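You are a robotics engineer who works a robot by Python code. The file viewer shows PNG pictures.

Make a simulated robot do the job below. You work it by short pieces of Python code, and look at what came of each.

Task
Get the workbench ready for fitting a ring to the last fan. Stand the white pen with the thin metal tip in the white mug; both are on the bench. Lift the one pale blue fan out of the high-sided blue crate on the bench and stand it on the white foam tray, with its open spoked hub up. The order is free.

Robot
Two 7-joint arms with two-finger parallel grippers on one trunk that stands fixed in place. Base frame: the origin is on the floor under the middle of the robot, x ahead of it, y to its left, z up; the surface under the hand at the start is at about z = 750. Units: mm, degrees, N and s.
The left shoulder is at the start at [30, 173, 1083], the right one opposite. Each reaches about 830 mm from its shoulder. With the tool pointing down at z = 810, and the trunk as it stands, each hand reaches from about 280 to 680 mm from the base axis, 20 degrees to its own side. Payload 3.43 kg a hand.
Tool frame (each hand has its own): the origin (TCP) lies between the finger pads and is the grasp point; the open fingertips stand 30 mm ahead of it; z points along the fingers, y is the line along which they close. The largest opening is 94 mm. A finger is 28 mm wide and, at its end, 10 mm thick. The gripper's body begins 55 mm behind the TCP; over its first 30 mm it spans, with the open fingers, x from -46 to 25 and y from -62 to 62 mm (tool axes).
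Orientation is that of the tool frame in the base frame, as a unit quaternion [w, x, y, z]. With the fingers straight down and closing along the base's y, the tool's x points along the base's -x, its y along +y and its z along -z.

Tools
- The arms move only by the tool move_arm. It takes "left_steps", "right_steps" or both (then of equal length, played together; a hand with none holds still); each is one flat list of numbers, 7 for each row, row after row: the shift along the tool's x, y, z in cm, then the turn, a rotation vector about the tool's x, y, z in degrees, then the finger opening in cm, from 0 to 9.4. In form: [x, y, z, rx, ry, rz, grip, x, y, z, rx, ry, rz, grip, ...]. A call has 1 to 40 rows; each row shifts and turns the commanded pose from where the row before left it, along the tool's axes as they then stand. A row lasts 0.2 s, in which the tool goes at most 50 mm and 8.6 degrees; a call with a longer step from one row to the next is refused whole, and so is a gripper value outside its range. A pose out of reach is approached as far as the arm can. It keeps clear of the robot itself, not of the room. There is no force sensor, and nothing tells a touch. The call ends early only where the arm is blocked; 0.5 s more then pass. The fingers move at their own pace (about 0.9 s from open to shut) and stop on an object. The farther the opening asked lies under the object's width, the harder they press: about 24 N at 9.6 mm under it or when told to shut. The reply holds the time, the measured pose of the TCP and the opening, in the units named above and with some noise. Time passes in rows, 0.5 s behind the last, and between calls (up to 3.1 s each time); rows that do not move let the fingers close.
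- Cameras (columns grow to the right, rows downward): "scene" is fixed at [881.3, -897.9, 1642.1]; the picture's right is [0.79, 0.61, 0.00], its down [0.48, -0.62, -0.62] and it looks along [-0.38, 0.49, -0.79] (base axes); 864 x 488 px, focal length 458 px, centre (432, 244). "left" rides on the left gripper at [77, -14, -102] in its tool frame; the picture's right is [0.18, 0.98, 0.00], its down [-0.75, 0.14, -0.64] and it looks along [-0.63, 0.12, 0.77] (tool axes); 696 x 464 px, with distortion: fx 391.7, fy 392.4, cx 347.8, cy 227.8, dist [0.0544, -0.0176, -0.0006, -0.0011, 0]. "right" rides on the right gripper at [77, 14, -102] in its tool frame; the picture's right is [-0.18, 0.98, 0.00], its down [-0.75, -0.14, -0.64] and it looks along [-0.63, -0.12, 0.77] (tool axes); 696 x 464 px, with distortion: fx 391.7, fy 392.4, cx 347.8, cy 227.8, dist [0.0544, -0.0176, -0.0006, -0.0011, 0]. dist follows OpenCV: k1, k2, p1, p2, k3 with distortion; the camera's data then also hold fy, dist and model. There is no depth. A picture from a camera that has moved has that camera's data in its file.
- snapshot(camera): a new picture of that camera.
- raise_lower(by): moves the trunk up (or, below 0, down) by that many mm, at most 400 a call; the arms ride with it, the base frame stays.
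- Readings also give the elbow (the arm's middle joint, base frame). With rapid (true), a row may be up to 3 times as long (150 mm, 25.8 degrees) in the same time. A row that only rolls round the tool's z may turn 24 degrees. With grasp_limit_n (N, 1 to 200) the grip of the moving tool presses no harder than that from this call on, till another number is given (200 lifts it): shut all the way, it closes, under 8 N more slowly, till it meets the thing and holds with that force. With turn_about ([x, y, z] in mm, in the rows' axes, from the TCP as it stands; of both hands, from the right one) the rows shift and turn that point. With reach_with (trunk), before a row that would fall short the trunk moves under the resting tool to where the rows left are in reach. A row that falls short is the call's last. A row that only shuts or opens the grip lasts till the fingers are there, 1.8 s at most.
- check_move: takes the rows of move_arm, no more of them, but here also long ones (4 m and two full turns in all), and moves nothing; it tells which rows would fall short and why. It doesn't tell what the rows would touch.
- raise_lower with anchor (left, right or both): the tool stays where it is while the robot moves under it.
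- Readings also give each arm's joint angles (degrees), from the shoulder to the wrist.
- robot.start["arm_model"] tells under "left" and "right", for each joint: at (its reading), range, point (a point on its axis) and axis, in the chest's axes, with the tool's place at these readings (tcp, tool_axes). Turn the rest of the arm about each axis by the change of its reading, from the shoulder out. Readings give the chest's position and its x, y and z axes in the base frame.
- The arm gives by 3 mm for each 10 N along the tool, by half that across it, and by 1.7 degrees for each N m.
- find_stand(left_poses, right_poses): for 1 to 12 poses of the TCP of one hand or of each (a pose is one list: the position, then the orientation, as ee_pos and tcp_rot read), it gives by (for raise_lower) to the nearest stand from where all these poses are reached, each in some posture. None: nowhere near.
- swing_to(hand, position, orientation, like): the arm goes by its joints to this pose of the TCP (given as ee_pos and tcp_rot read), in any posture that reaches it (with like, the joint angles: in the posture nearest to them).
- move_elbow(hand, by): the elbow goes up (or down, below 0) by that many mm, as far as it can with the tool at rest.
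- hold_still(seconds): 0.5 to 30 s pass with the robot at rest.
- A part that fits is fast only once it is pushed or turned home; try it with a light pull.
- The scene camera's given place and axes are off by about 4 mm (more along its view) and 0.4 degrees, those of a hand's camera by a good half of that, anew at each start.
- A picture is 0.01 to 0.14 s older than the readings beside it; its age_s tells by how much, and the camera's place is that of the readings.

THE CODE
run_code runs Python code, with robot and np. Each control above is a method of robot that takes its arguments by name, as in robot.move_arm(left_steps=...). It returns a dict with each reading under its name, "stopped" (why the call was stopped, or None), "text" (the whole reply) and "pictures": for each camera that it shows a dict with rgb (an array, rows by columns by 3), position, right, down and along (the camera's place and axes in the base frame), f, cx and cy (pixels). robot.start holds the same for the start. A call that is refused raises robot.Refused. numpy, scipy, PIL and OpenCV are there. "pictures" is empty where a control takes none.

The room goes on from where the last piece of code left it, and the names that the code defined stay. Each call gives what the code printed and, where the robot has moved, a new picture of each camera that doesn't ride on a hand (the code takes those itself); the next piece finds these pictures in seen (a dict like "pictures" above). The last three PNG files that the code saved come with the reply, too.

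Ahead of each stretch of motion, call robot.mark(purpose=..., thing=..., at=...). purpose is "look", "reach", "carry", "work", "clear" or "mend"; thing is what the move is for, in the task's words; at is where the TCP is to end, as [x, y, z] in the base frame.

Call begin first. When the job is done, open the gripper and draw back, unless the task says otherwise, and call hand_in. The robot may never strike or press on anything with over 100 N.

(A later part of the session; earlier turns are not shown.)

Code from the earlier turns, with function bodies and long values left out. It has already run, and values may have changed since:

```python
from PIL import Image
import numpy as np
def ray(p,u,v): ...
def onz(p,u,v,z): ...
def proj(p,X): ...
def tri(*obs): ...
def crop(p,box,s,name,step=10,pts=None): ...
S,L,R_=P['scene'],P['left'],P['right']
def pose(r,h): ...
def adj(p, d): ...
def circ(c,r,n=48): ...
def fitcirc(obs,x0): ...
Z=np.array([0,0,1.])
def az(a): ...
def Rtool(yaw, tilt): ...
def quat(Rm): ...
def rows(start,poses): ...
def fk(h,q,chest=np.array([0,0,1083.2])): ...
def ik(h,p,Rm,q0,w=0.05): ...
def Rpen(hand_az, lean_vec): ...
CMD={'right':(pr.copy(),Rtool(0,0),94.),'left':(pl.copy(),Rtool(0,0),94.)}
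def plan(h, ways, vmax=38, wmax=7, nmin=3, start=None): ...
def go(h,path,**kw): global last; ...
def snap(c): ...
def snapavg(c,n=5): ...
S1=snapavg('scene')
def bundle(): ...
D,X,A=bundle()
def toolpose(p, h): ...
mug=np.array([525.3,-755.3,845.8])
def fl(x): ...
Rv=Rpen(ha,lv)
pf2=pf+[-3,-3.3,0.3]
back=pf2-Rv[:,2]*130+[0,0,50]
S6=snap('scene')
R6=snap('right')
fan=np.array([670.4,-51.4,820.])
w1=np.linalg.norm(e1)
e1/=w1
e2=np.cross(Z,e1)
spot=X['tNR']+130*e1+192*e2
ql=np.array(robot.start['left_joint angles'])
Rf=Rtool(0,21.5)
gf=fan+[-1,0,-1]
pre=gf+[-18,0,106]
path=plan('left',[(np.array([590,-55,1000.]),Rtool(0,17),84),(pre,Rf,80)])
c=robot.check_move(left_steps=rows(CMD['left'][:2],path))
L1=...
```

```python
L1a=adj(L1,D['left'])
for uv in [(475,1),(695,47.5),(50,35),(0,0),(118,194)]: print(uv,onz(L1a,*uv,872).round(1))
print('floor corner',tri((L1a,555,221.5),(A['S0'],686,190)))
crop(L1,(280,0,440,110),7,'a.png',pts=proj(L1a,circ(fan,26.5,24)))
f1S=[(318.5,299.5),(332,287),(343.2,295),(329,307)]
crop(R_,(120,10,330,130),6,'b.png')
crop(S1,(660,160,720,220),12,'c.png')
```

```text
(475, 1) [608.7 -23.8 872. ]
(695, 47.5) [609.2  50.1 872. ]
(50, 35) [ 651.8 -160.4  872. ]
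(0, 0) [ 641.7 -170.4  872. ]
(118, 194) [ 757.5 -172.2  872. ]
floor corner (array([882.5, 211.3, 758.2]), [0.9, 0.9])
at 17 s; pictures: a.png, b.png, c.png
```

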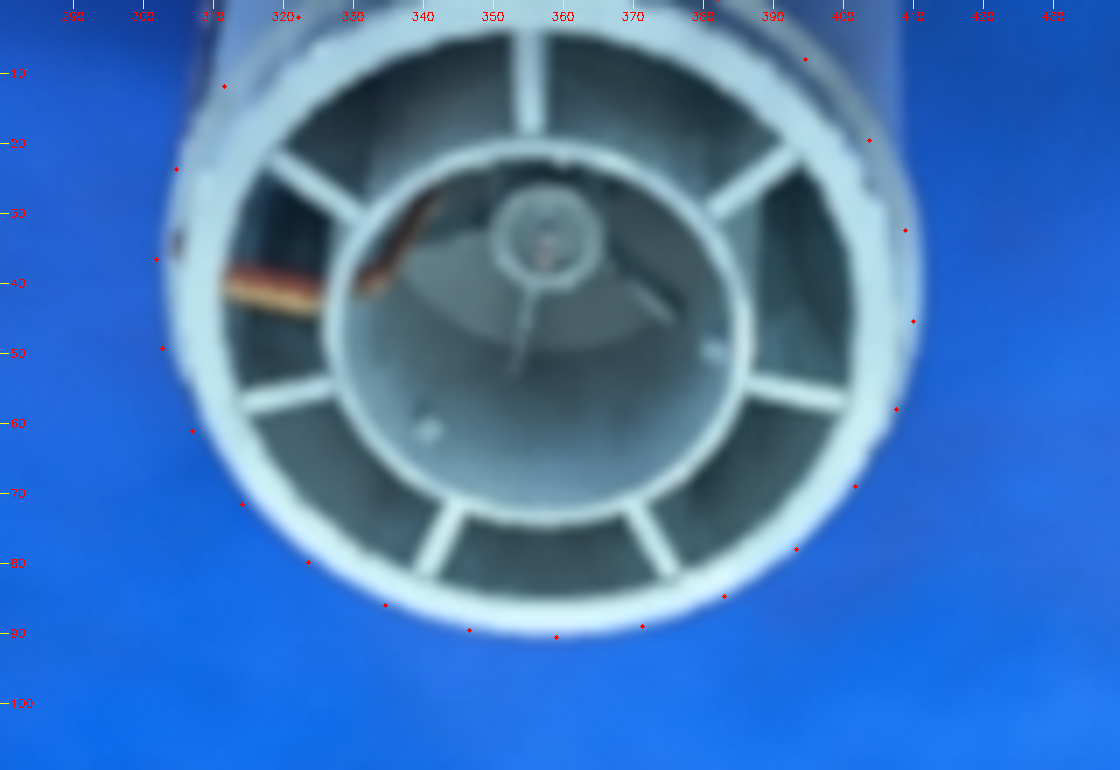

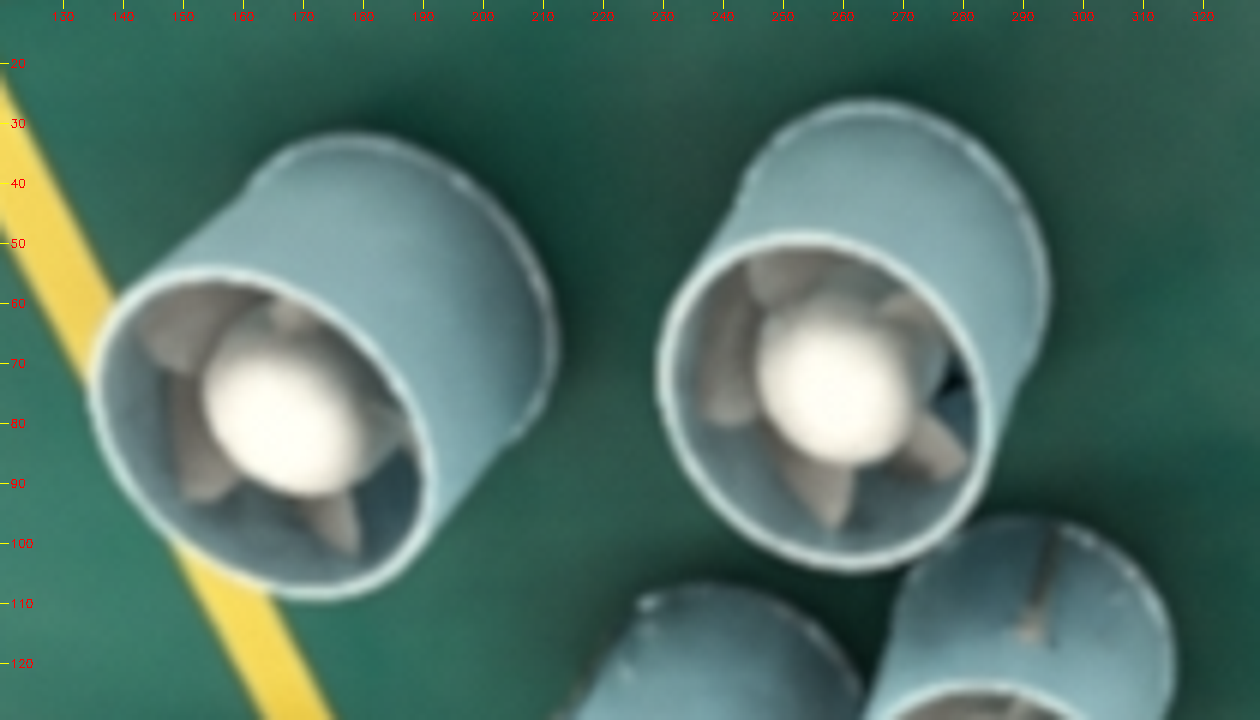

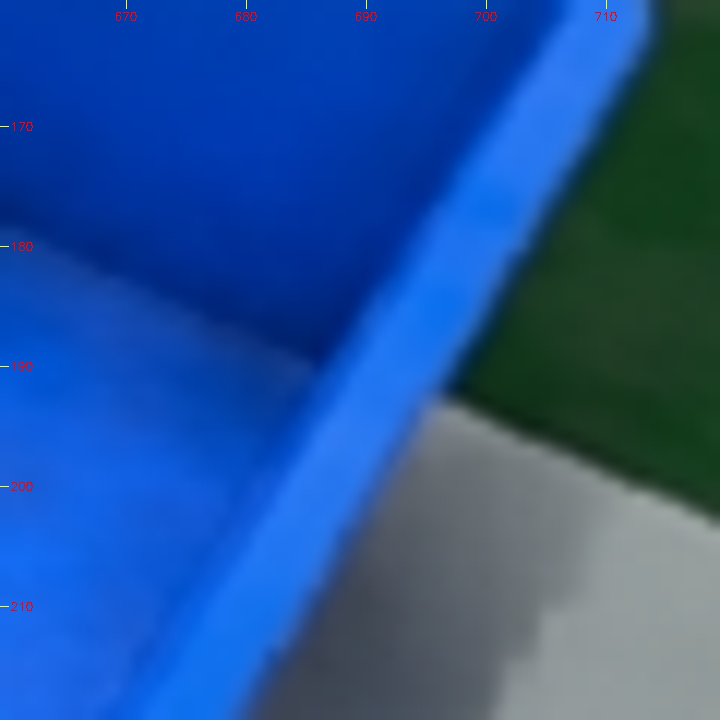

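```python
f1R=[(134.2,75),(155,53.8),(192.3,91),(172,109.5),(178,65),(146,97)]
f1S=[(318.3,299.5),(332,287),(343.3,295),(329,307.3)]
print('fan1 top',fitcirc([(A['S0'],f1S),(A['R0'],f1R)],[410,-632,818,25]))
f2R=[(229,72),(253,47.8),(285.3,80),(261,104.8),(276.5,58.5),(238,94.5)]
f2S=[(351,274),(363.5,264.2),(374.7,273),(361,283.3)]
print('fan2 top',fitcirc([(A['S0'],f2S),(A['R0'],f2R)],[420,-548,818,25]))
print('hub centre',tri((L1a,356.5,46),(A['L0'],324.2,216)),tri((L1a,356.5,46),(A['L0'],324.2,216),(A['S0'],576,194)))
gf=np.array([669.8,-50.6,820.0])
path=plan('left',[(gf+[-3,0,55],Rf,80),(gf,Rf,80)],vmax=22)
r=go('left',path)
L2=snap('left'); S8=snap('scene')
crop(L2,(0,0,696,464),2,'a.png',step=50,pts=proj(adj(L2,D['left']),np.r_[circ(fan,26.5,24),circ([*fan[:2],754],25,24)]))
crop(S8,(480,80,660,280),5,'b.png')
```

```text
fan1 top (array([ 410. , -632.1,  820.5,   24.6]), np.float64(1.3))
fan2 top (array([ 420.8, -548.2,  818.9,   25.1]), np.float64(0.9))
hub centre (array([652.9, -52.9, 842.5]), [0.3, 0.3]) (array([671.8, -50.4, 818.9]), [1.4, 0.5, 1.6])
t 19.3 stopped None pos [669.6 -50.  819.9] err [-0.2  0.6 -0.1] rot err [ 0.  -0.2  0. ] grip 80.0 q [-20.9, 86.5, -9.0, 36.5, -23.6, 45.4, 32.6] elbow [336.8, 63.7, 1107.4] chest [0.1, -0.9, 1083.6]
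at 19 s; pictures: scene, a.png, b.png
```

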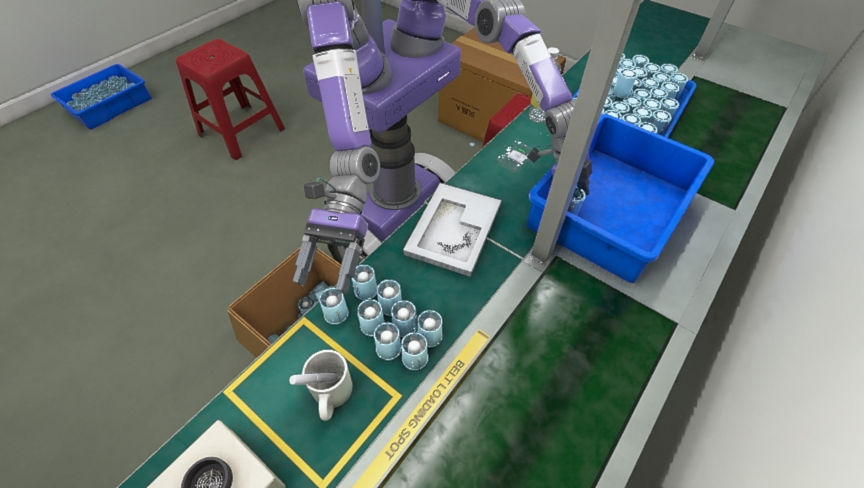

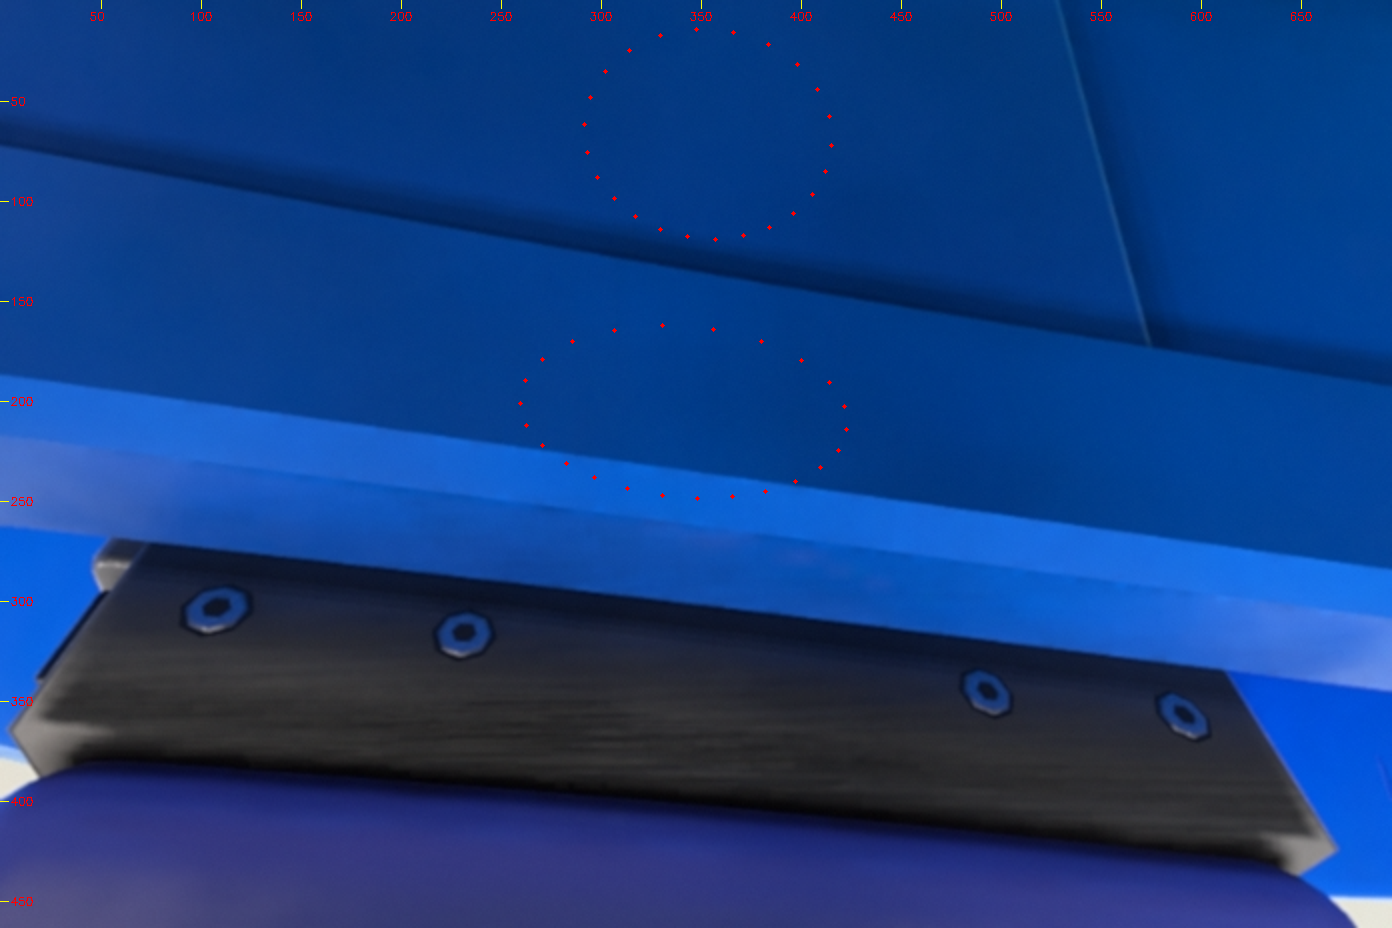

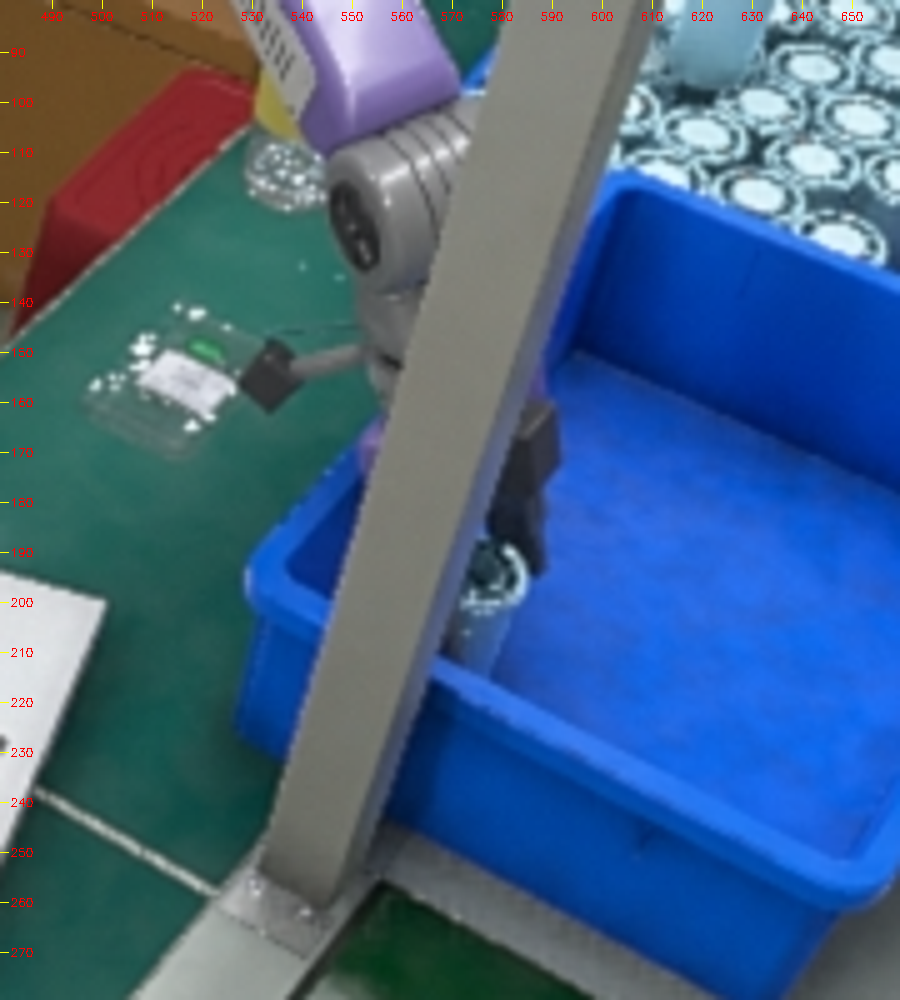

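```python
r=go('left',[(gf,Rf,0.)])
pgrasp,Qgrasp=pose(r,'left')
if 45<r['left_gripper_width']<56:
    place=np.array([spot[0]-1,spot[1],839.])
    ways=[(gf+[0,0,95],Rf,0),(gf+[-22,-18,146],Rf,0),(np.array([555,-146,962.]),Rf,0),(place+[6,5,75],Rf,0),(place+[0,0,30],Rf,0)]
    path=plan('left',ways,vmax=32)
    for p,Q,g in path: print(p.round(),'bottom',round(p[2]-66.5))
    c=robot.check_move(left_steps=rows(CMD['left'][:2],path));print(c['text'])
    if 'every row is in reach' in c['text']:
        robot.mark(purpose='carry',thing='pale blue fan to the white foam tray',at=place.round().tolist())
        r=go('left',path)
        L3=snapavg('left',3); S9=snapavg('scene',3); pa,Qa=pose(r,'left')
        top=pa+(fan-pgrasp)
        pts=np.r_[circ(top,26.5,24),circ(top-[0,0,66.5],25,24)]
        crop(L3,(0,0,696,464),2,'a.png',step=50,pts=proj(adj(L3,D['left']),np.r_[pts,circ(spot,25,24)]))
        crop(S9,(420,130,540,250),8,'b.png',pts=proj(A['S0'],pts))
```

```text
t 20.5 stopped None pos [669.5 -50.1 820. ] err [-0.3  0.5  0. ] rot err [ 0.  -0.2  0. ] grip 52.2 q [-21.0, 86.5, -9.0, 36.6, -23.6, 45.3, 32.7] elbow [336.8, 63.7, 1107.4] chest [0.1, -0.9, 1083.6]
[670. -51. 828.] bottom 761
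[670. -51. 850.] bottom 784
[670. -51. 882.] bottom 816
[670. -51. 913.] bottom 846
[662. -57. 948.] bottom 881
[646. -70. 966.] bottom 899
[626. -87. 966.] bottom 899
[ 599. -109.  965.] bottom 898
[ 572. -132.  963.] bottom 897
[ 548. -152.  961.] bottom 894
[ 523. -172.  947.] bottom 881
[ 503. -189.  925.] bottom 859
[ 495. -195.  900.] bottom 833
[ 492. -198.  877.] bottom 811
[ 492. -198.  869.] bottom 802
every row is in reach
t 23.9 stopped None pos [ 491.  -198.4  867.1] err [-1.  -0.6 -1.9] rot err [ 0.  -0.2  0. ] grip 52.2 q [-51.1, 71.9, -16.0, 74.8, -24.9, 35.0, 63.0] elbow [235.9, -29.8, 1229.9] chest [0.1, -0.9, 1083.6]
left pos [ 381.6 -212.8  934.9] sd [0. 0. 0.]
scene pos [ 881.3 -897.9 1642.1] sd [0. 0. 0.]
at 24 s; pictures: scene, a.png, b.png
```

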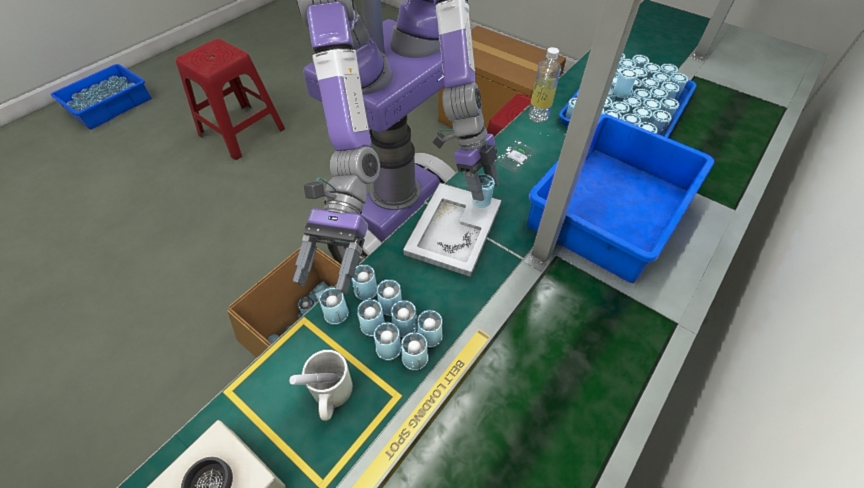

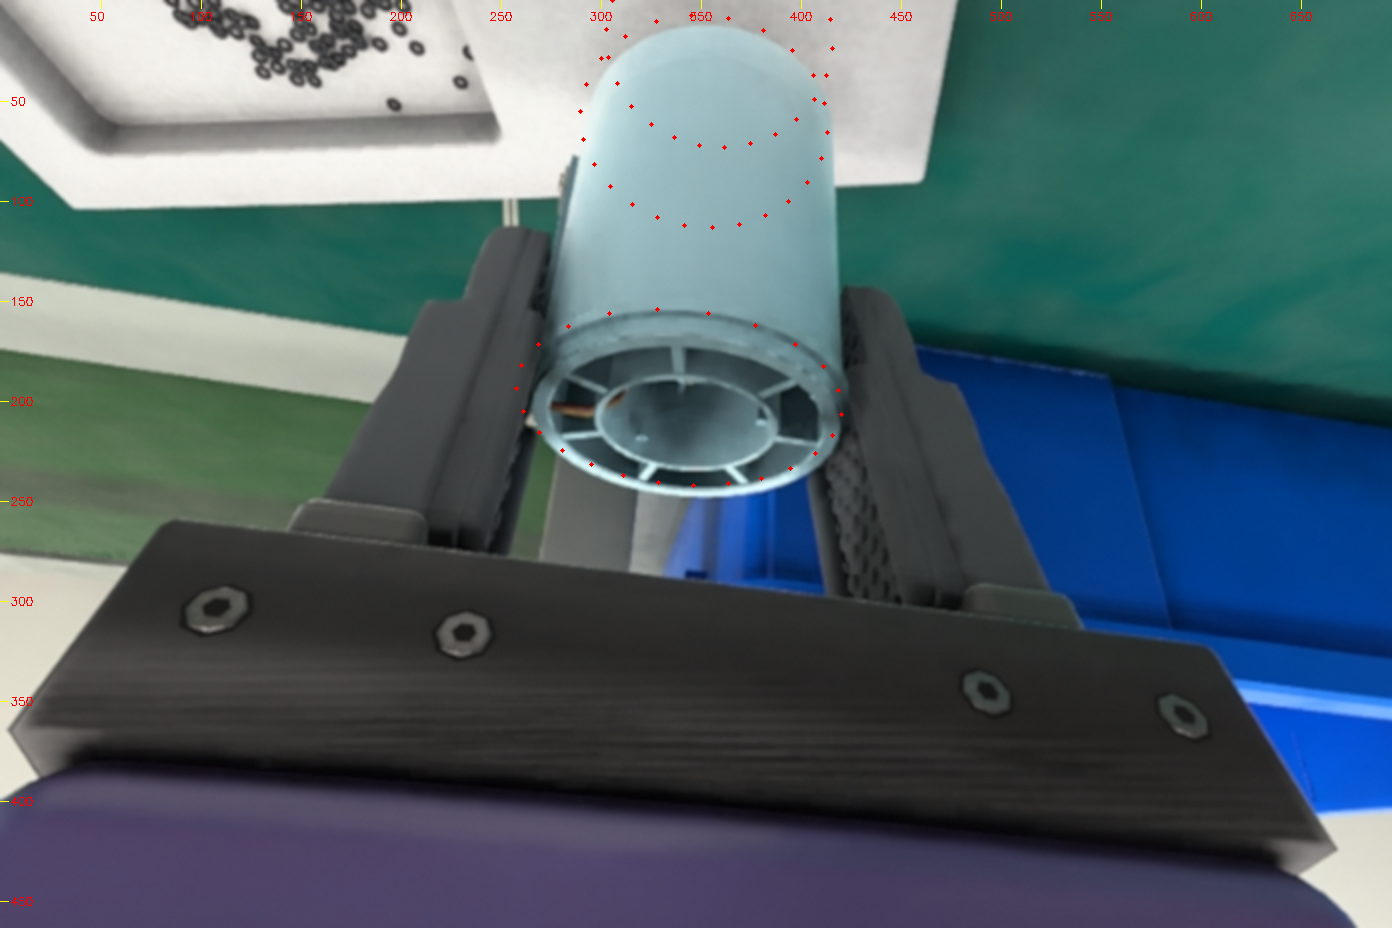

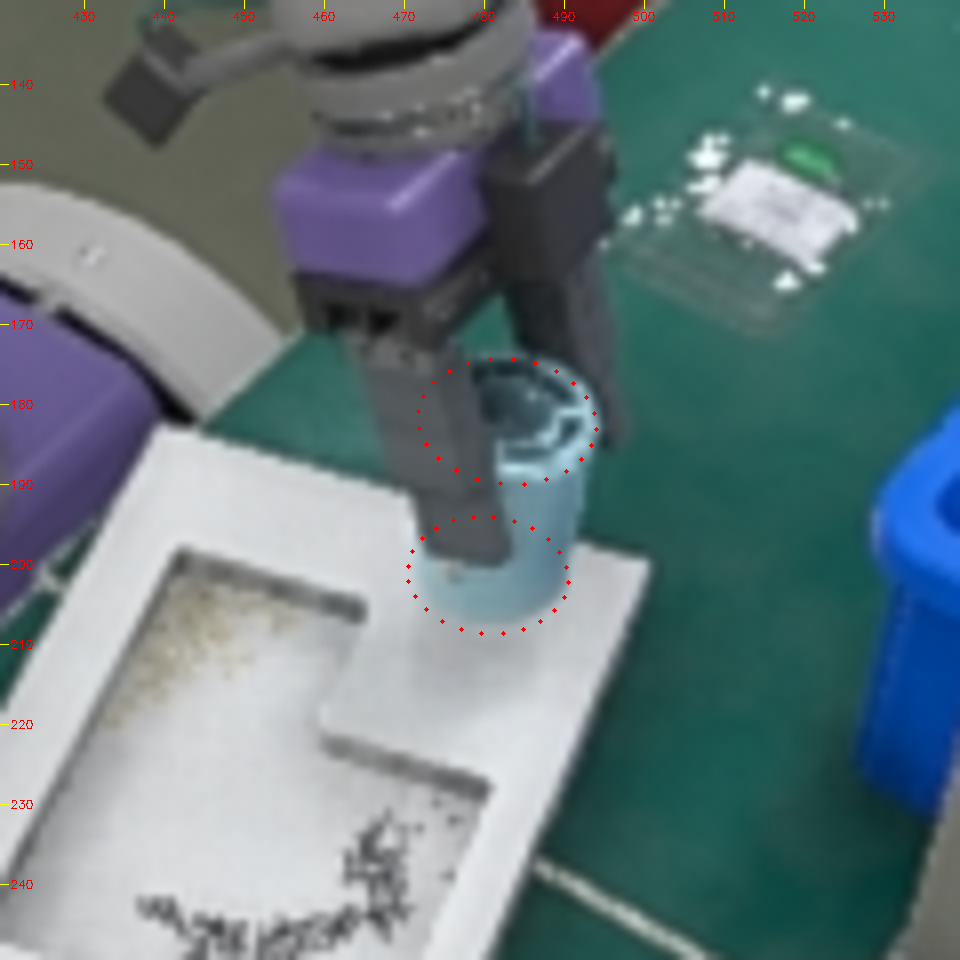

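```python
crop(L3,(260,0,460,110),6,'a.png',step=10)
crop(S9,(460,168,505,215),20,'b.png',step=5)
L3a=adj(L3,D['left'])
print('tray corners now',onz(L3a,461.5,90.5,772.3),X['tFL'],onz(L3a,37.5,104.5,772.3),X['tFR'])
print(tri((L3a,461.5,90.5),(A['S0'],501,200),(A['R0'],685,77.5)))
print(toolpose(L3,'left')[0])
```

```text
tray corners now [ 516.18578165 -139.16432409  772.3       ] [ 517.26614304 -139.56314265  771.90732961] [ 583.89976008 -370.33490962  772.3       ] [ 584.23274478 -371.30208858  772.60215556]
(array([ 517.4, -138.6,  771. ]), [0.1, 0.2, 0.3])
[ 490.5640517  -198.18279274  869.9456107 ]
at 24 s; pictures: a.png, b.png
```

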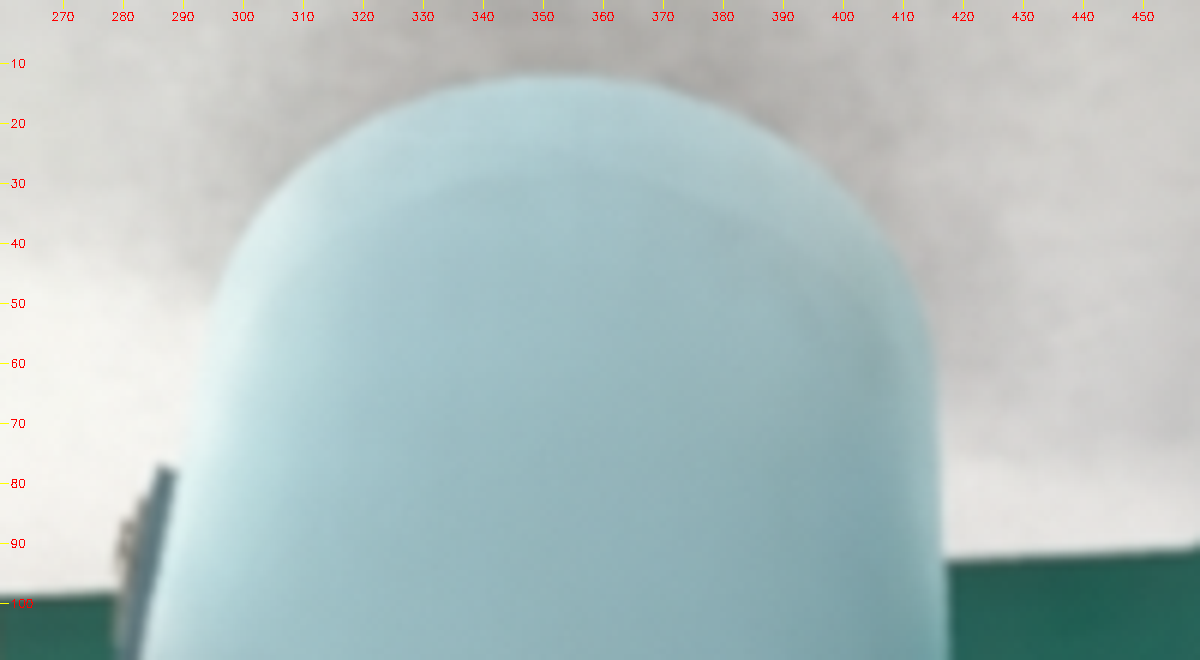

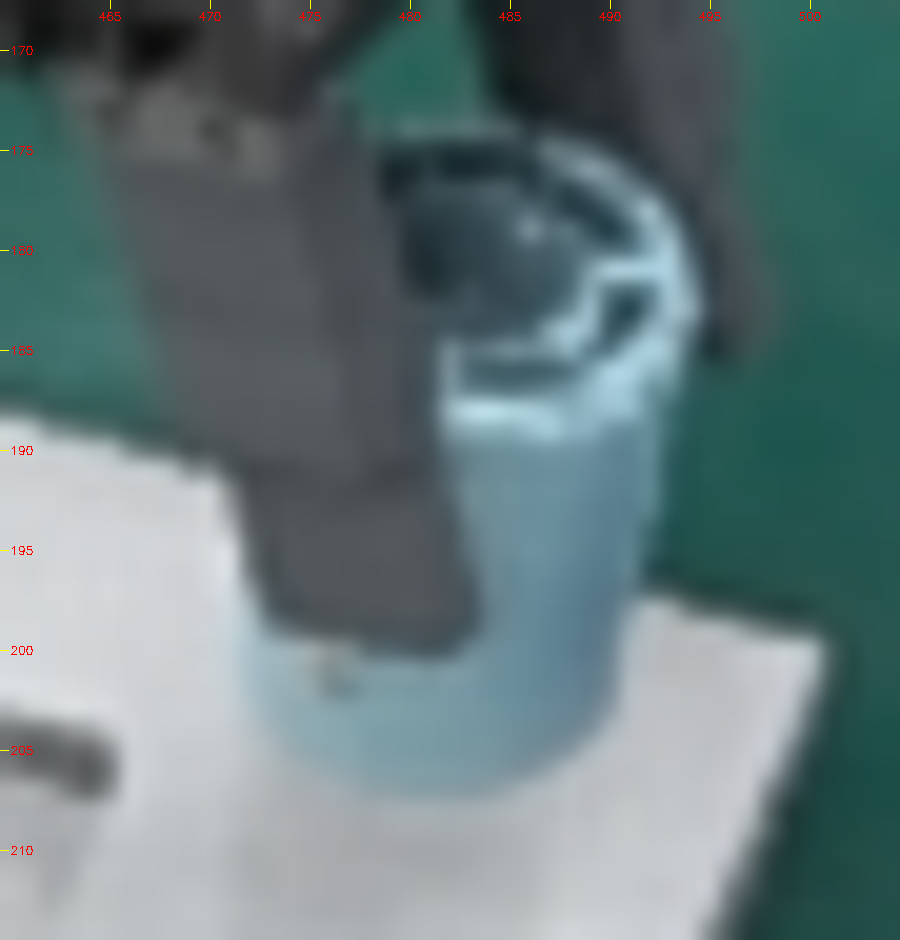

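```python
bL=[(353,11.7),(330,15.5),(310,26.5),(299,40),(375,15.3),(393,24.5),(408,40)]
bS=[(481.3,207.5),(477,206.8),(473.5,204.7),(486,206.3),(489.8,203)]
print('bottom',fitcirc([(L3a,bL),(A['S0'],bS)],[492,-199,802,24.5]))
print('top centre',tri((L3a,343,211),(A['S0'],483.5,181)))
print('spot',spot)
```

```text
bottom (array([ 491. , -198.5,  803. ,   24.3]), np.float64(0.4))
top centre (array([ 492. , -197.9,  869. ]), [0.4, 0.4])
spot [ 492.95716366 -197.80804804  772.3       ]
at 24 s; pictures: none, as the robot has not moved
```

```python
place=CMD['left'][0]+[1.5,0.4,-31.7]
path=plan('left',[(place,Rf,0)],vmax=12)
r=go('left',path)
L4=snapavg('left',3); S10=snapavg('scene',3)
pts=circ([492.5,-198,772],24.3,24)
crop(L4,(0,0,696,464),2,'a.png',step=50,pts=proj(adj(L4,D['left']),pts))
crop(S10,(450,170,515,235),14,'b.png',pts=proj(A['S0'],pts))
```

```text
t 25.2 stopped None pos [ 493.4 -197.9  837.9] err [-0.1 -0.5  0.6] rot err [-0.1 -0.3 -0. ] grip 52.2 q [-50.3, 75.6, -16.5, 73.5, -24.9, 32.4, 63.8] elbow [243.0, -35.7, 1212.2] chest [-0.1, -0.9, 1083.7]
left pos [ 385.  -212.7  903.9] sd [0. 0. 0.]
scene pos [ 881.3 -897.9 1642.1] sd [0. 0. 0.]
at 25 s; pictures: scene, a.png, b.png
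```

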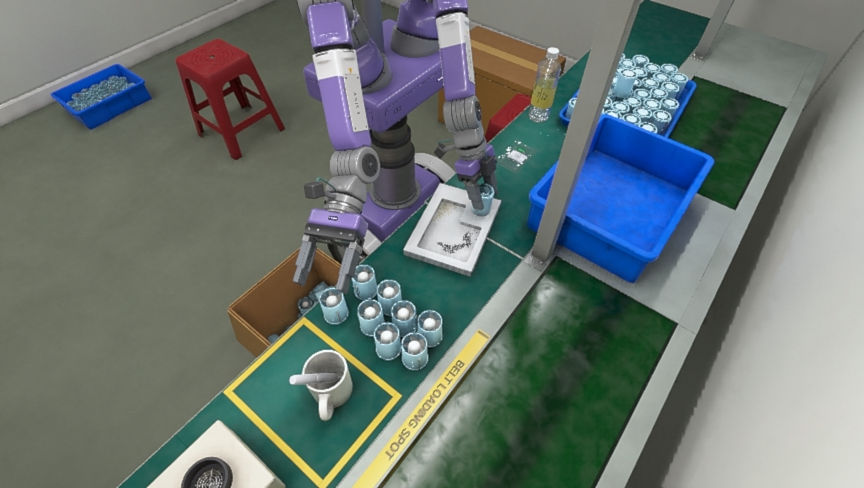

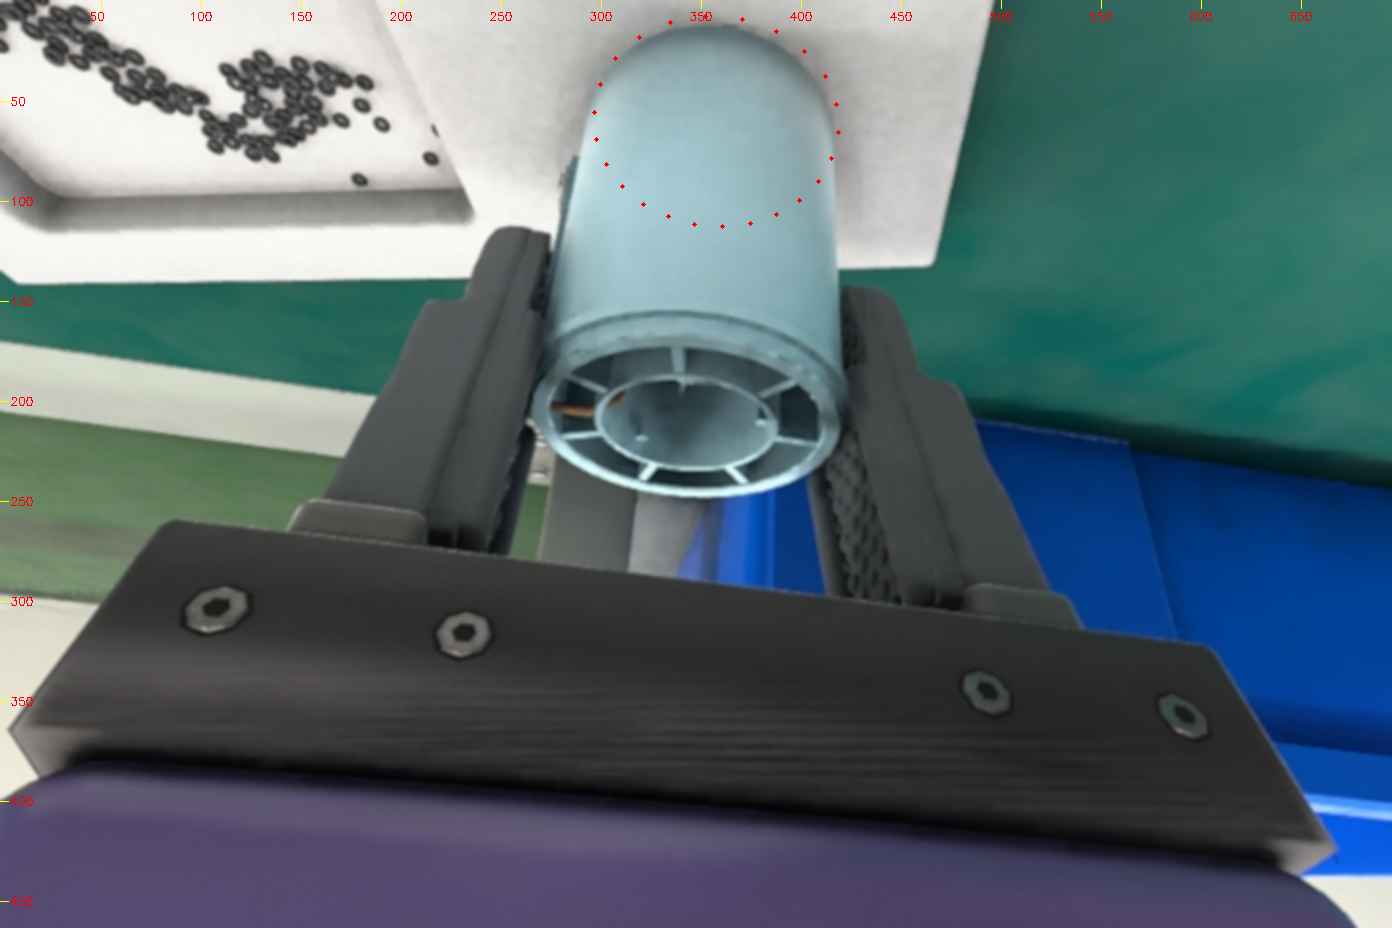

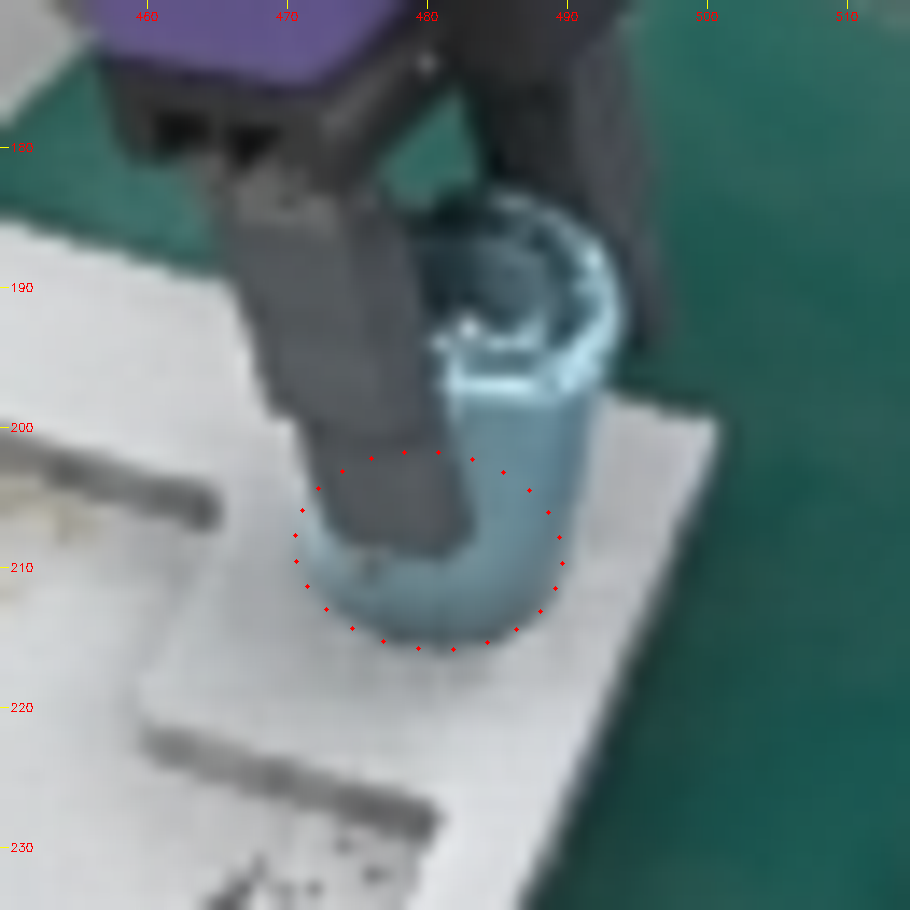

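```python
backl=place+[-70,25,150]
robot.mark(purpose='clear',thing='pale blue fan on the white foam tray',at=backl.round().tolist())
path=[(place,Rf,82.)]
path+=plan('left',[(place-Rf[:,2]*60,Rf,88),(backl,Rf,94)],start=path[0],vmax=32)
r=go('left',path)
L5=snapavg('left',3); S11=snapavg('scene',5); R7=snap('right')
crop(S11,(395,160,515,285),8,'a.png')
crop(R7,(280,60,460,290),4,'b.png',step=20)
df=np.abs(S11['rgb'].astype(float)-S['rgb'].astype(float)).max(2)
Image.fromarray(np.clip(df*3,0,255).astype(np.uint8)).resize((1296,732)).save('c.png')
```

```text
t 27.8 stopped None pos [ 422.3 -172.4  987.9] err [-1.2  0.   0.6] rot err [ 0.2  0.  -0.2] grip 93.4 q [-59.4, 50.3, -15.7, 93.0, -26.7, 41.1, 66.0] elbow [173.9, 23.9, 1329.7] chest [-0.8, 0.6, 1081.3]
left pos [ 313.4 -187.3 1053.8] sd [0. 0. 0.]
scene pos [ 881.3 -897.9 1642.1] sd [0. 0. 0.]
at 28 s; pictures: scene, a.png, b.png, c.png
```

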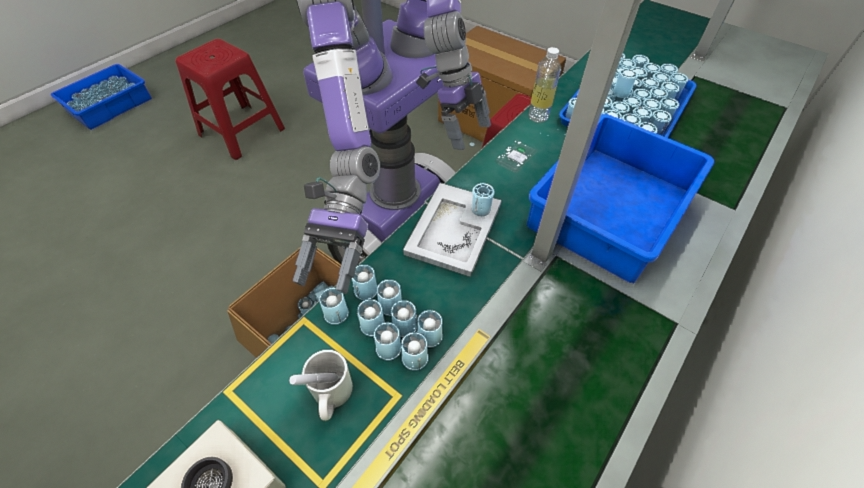

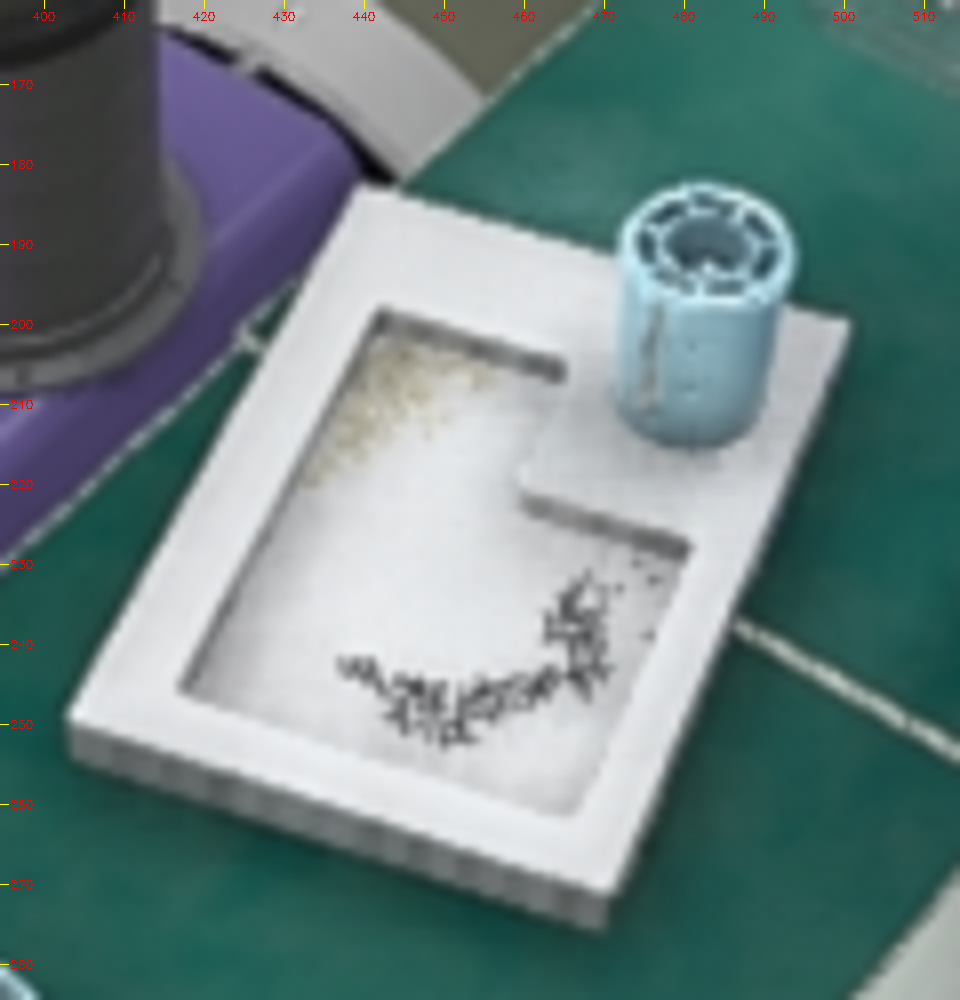

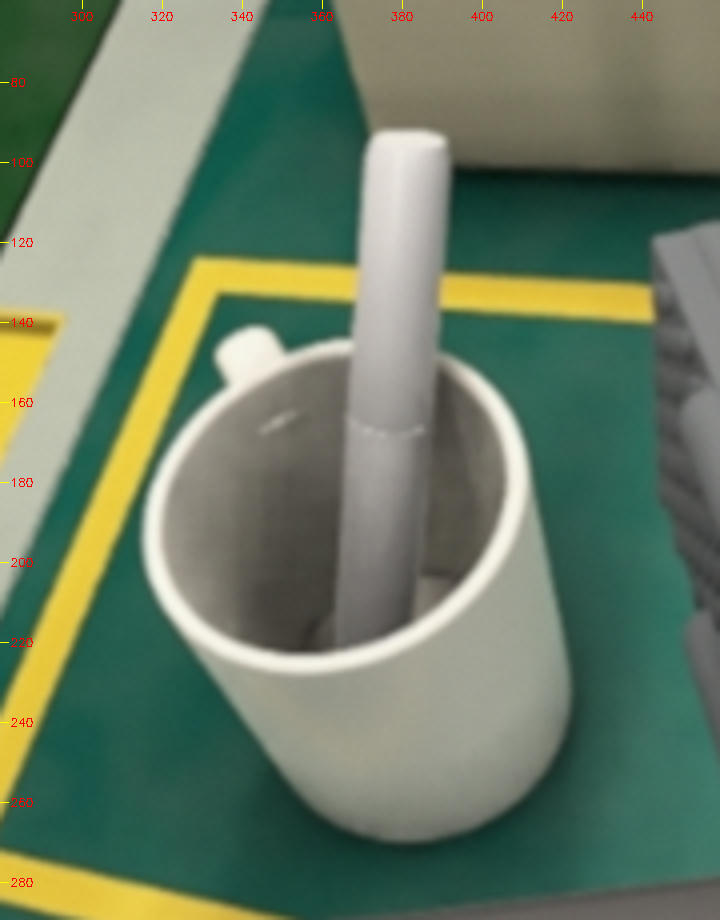

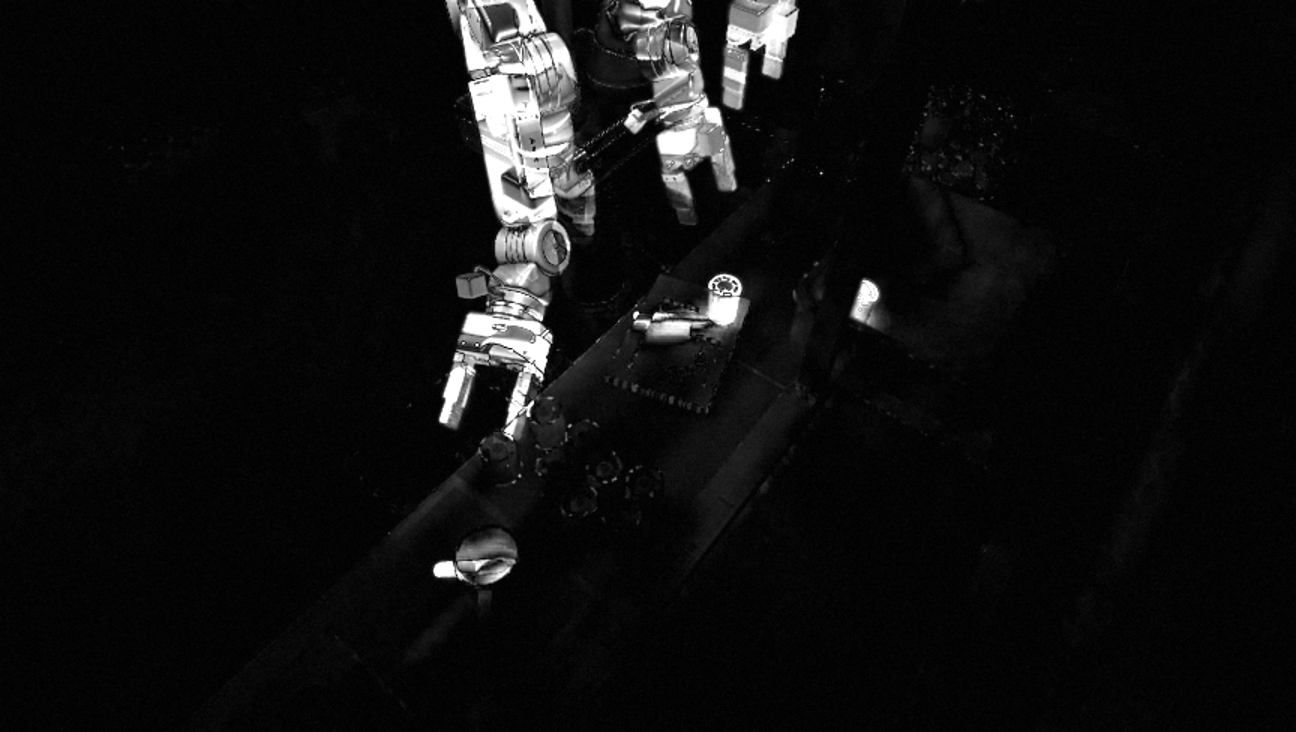

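Request:
hand_in()

```text
Handed in.
```

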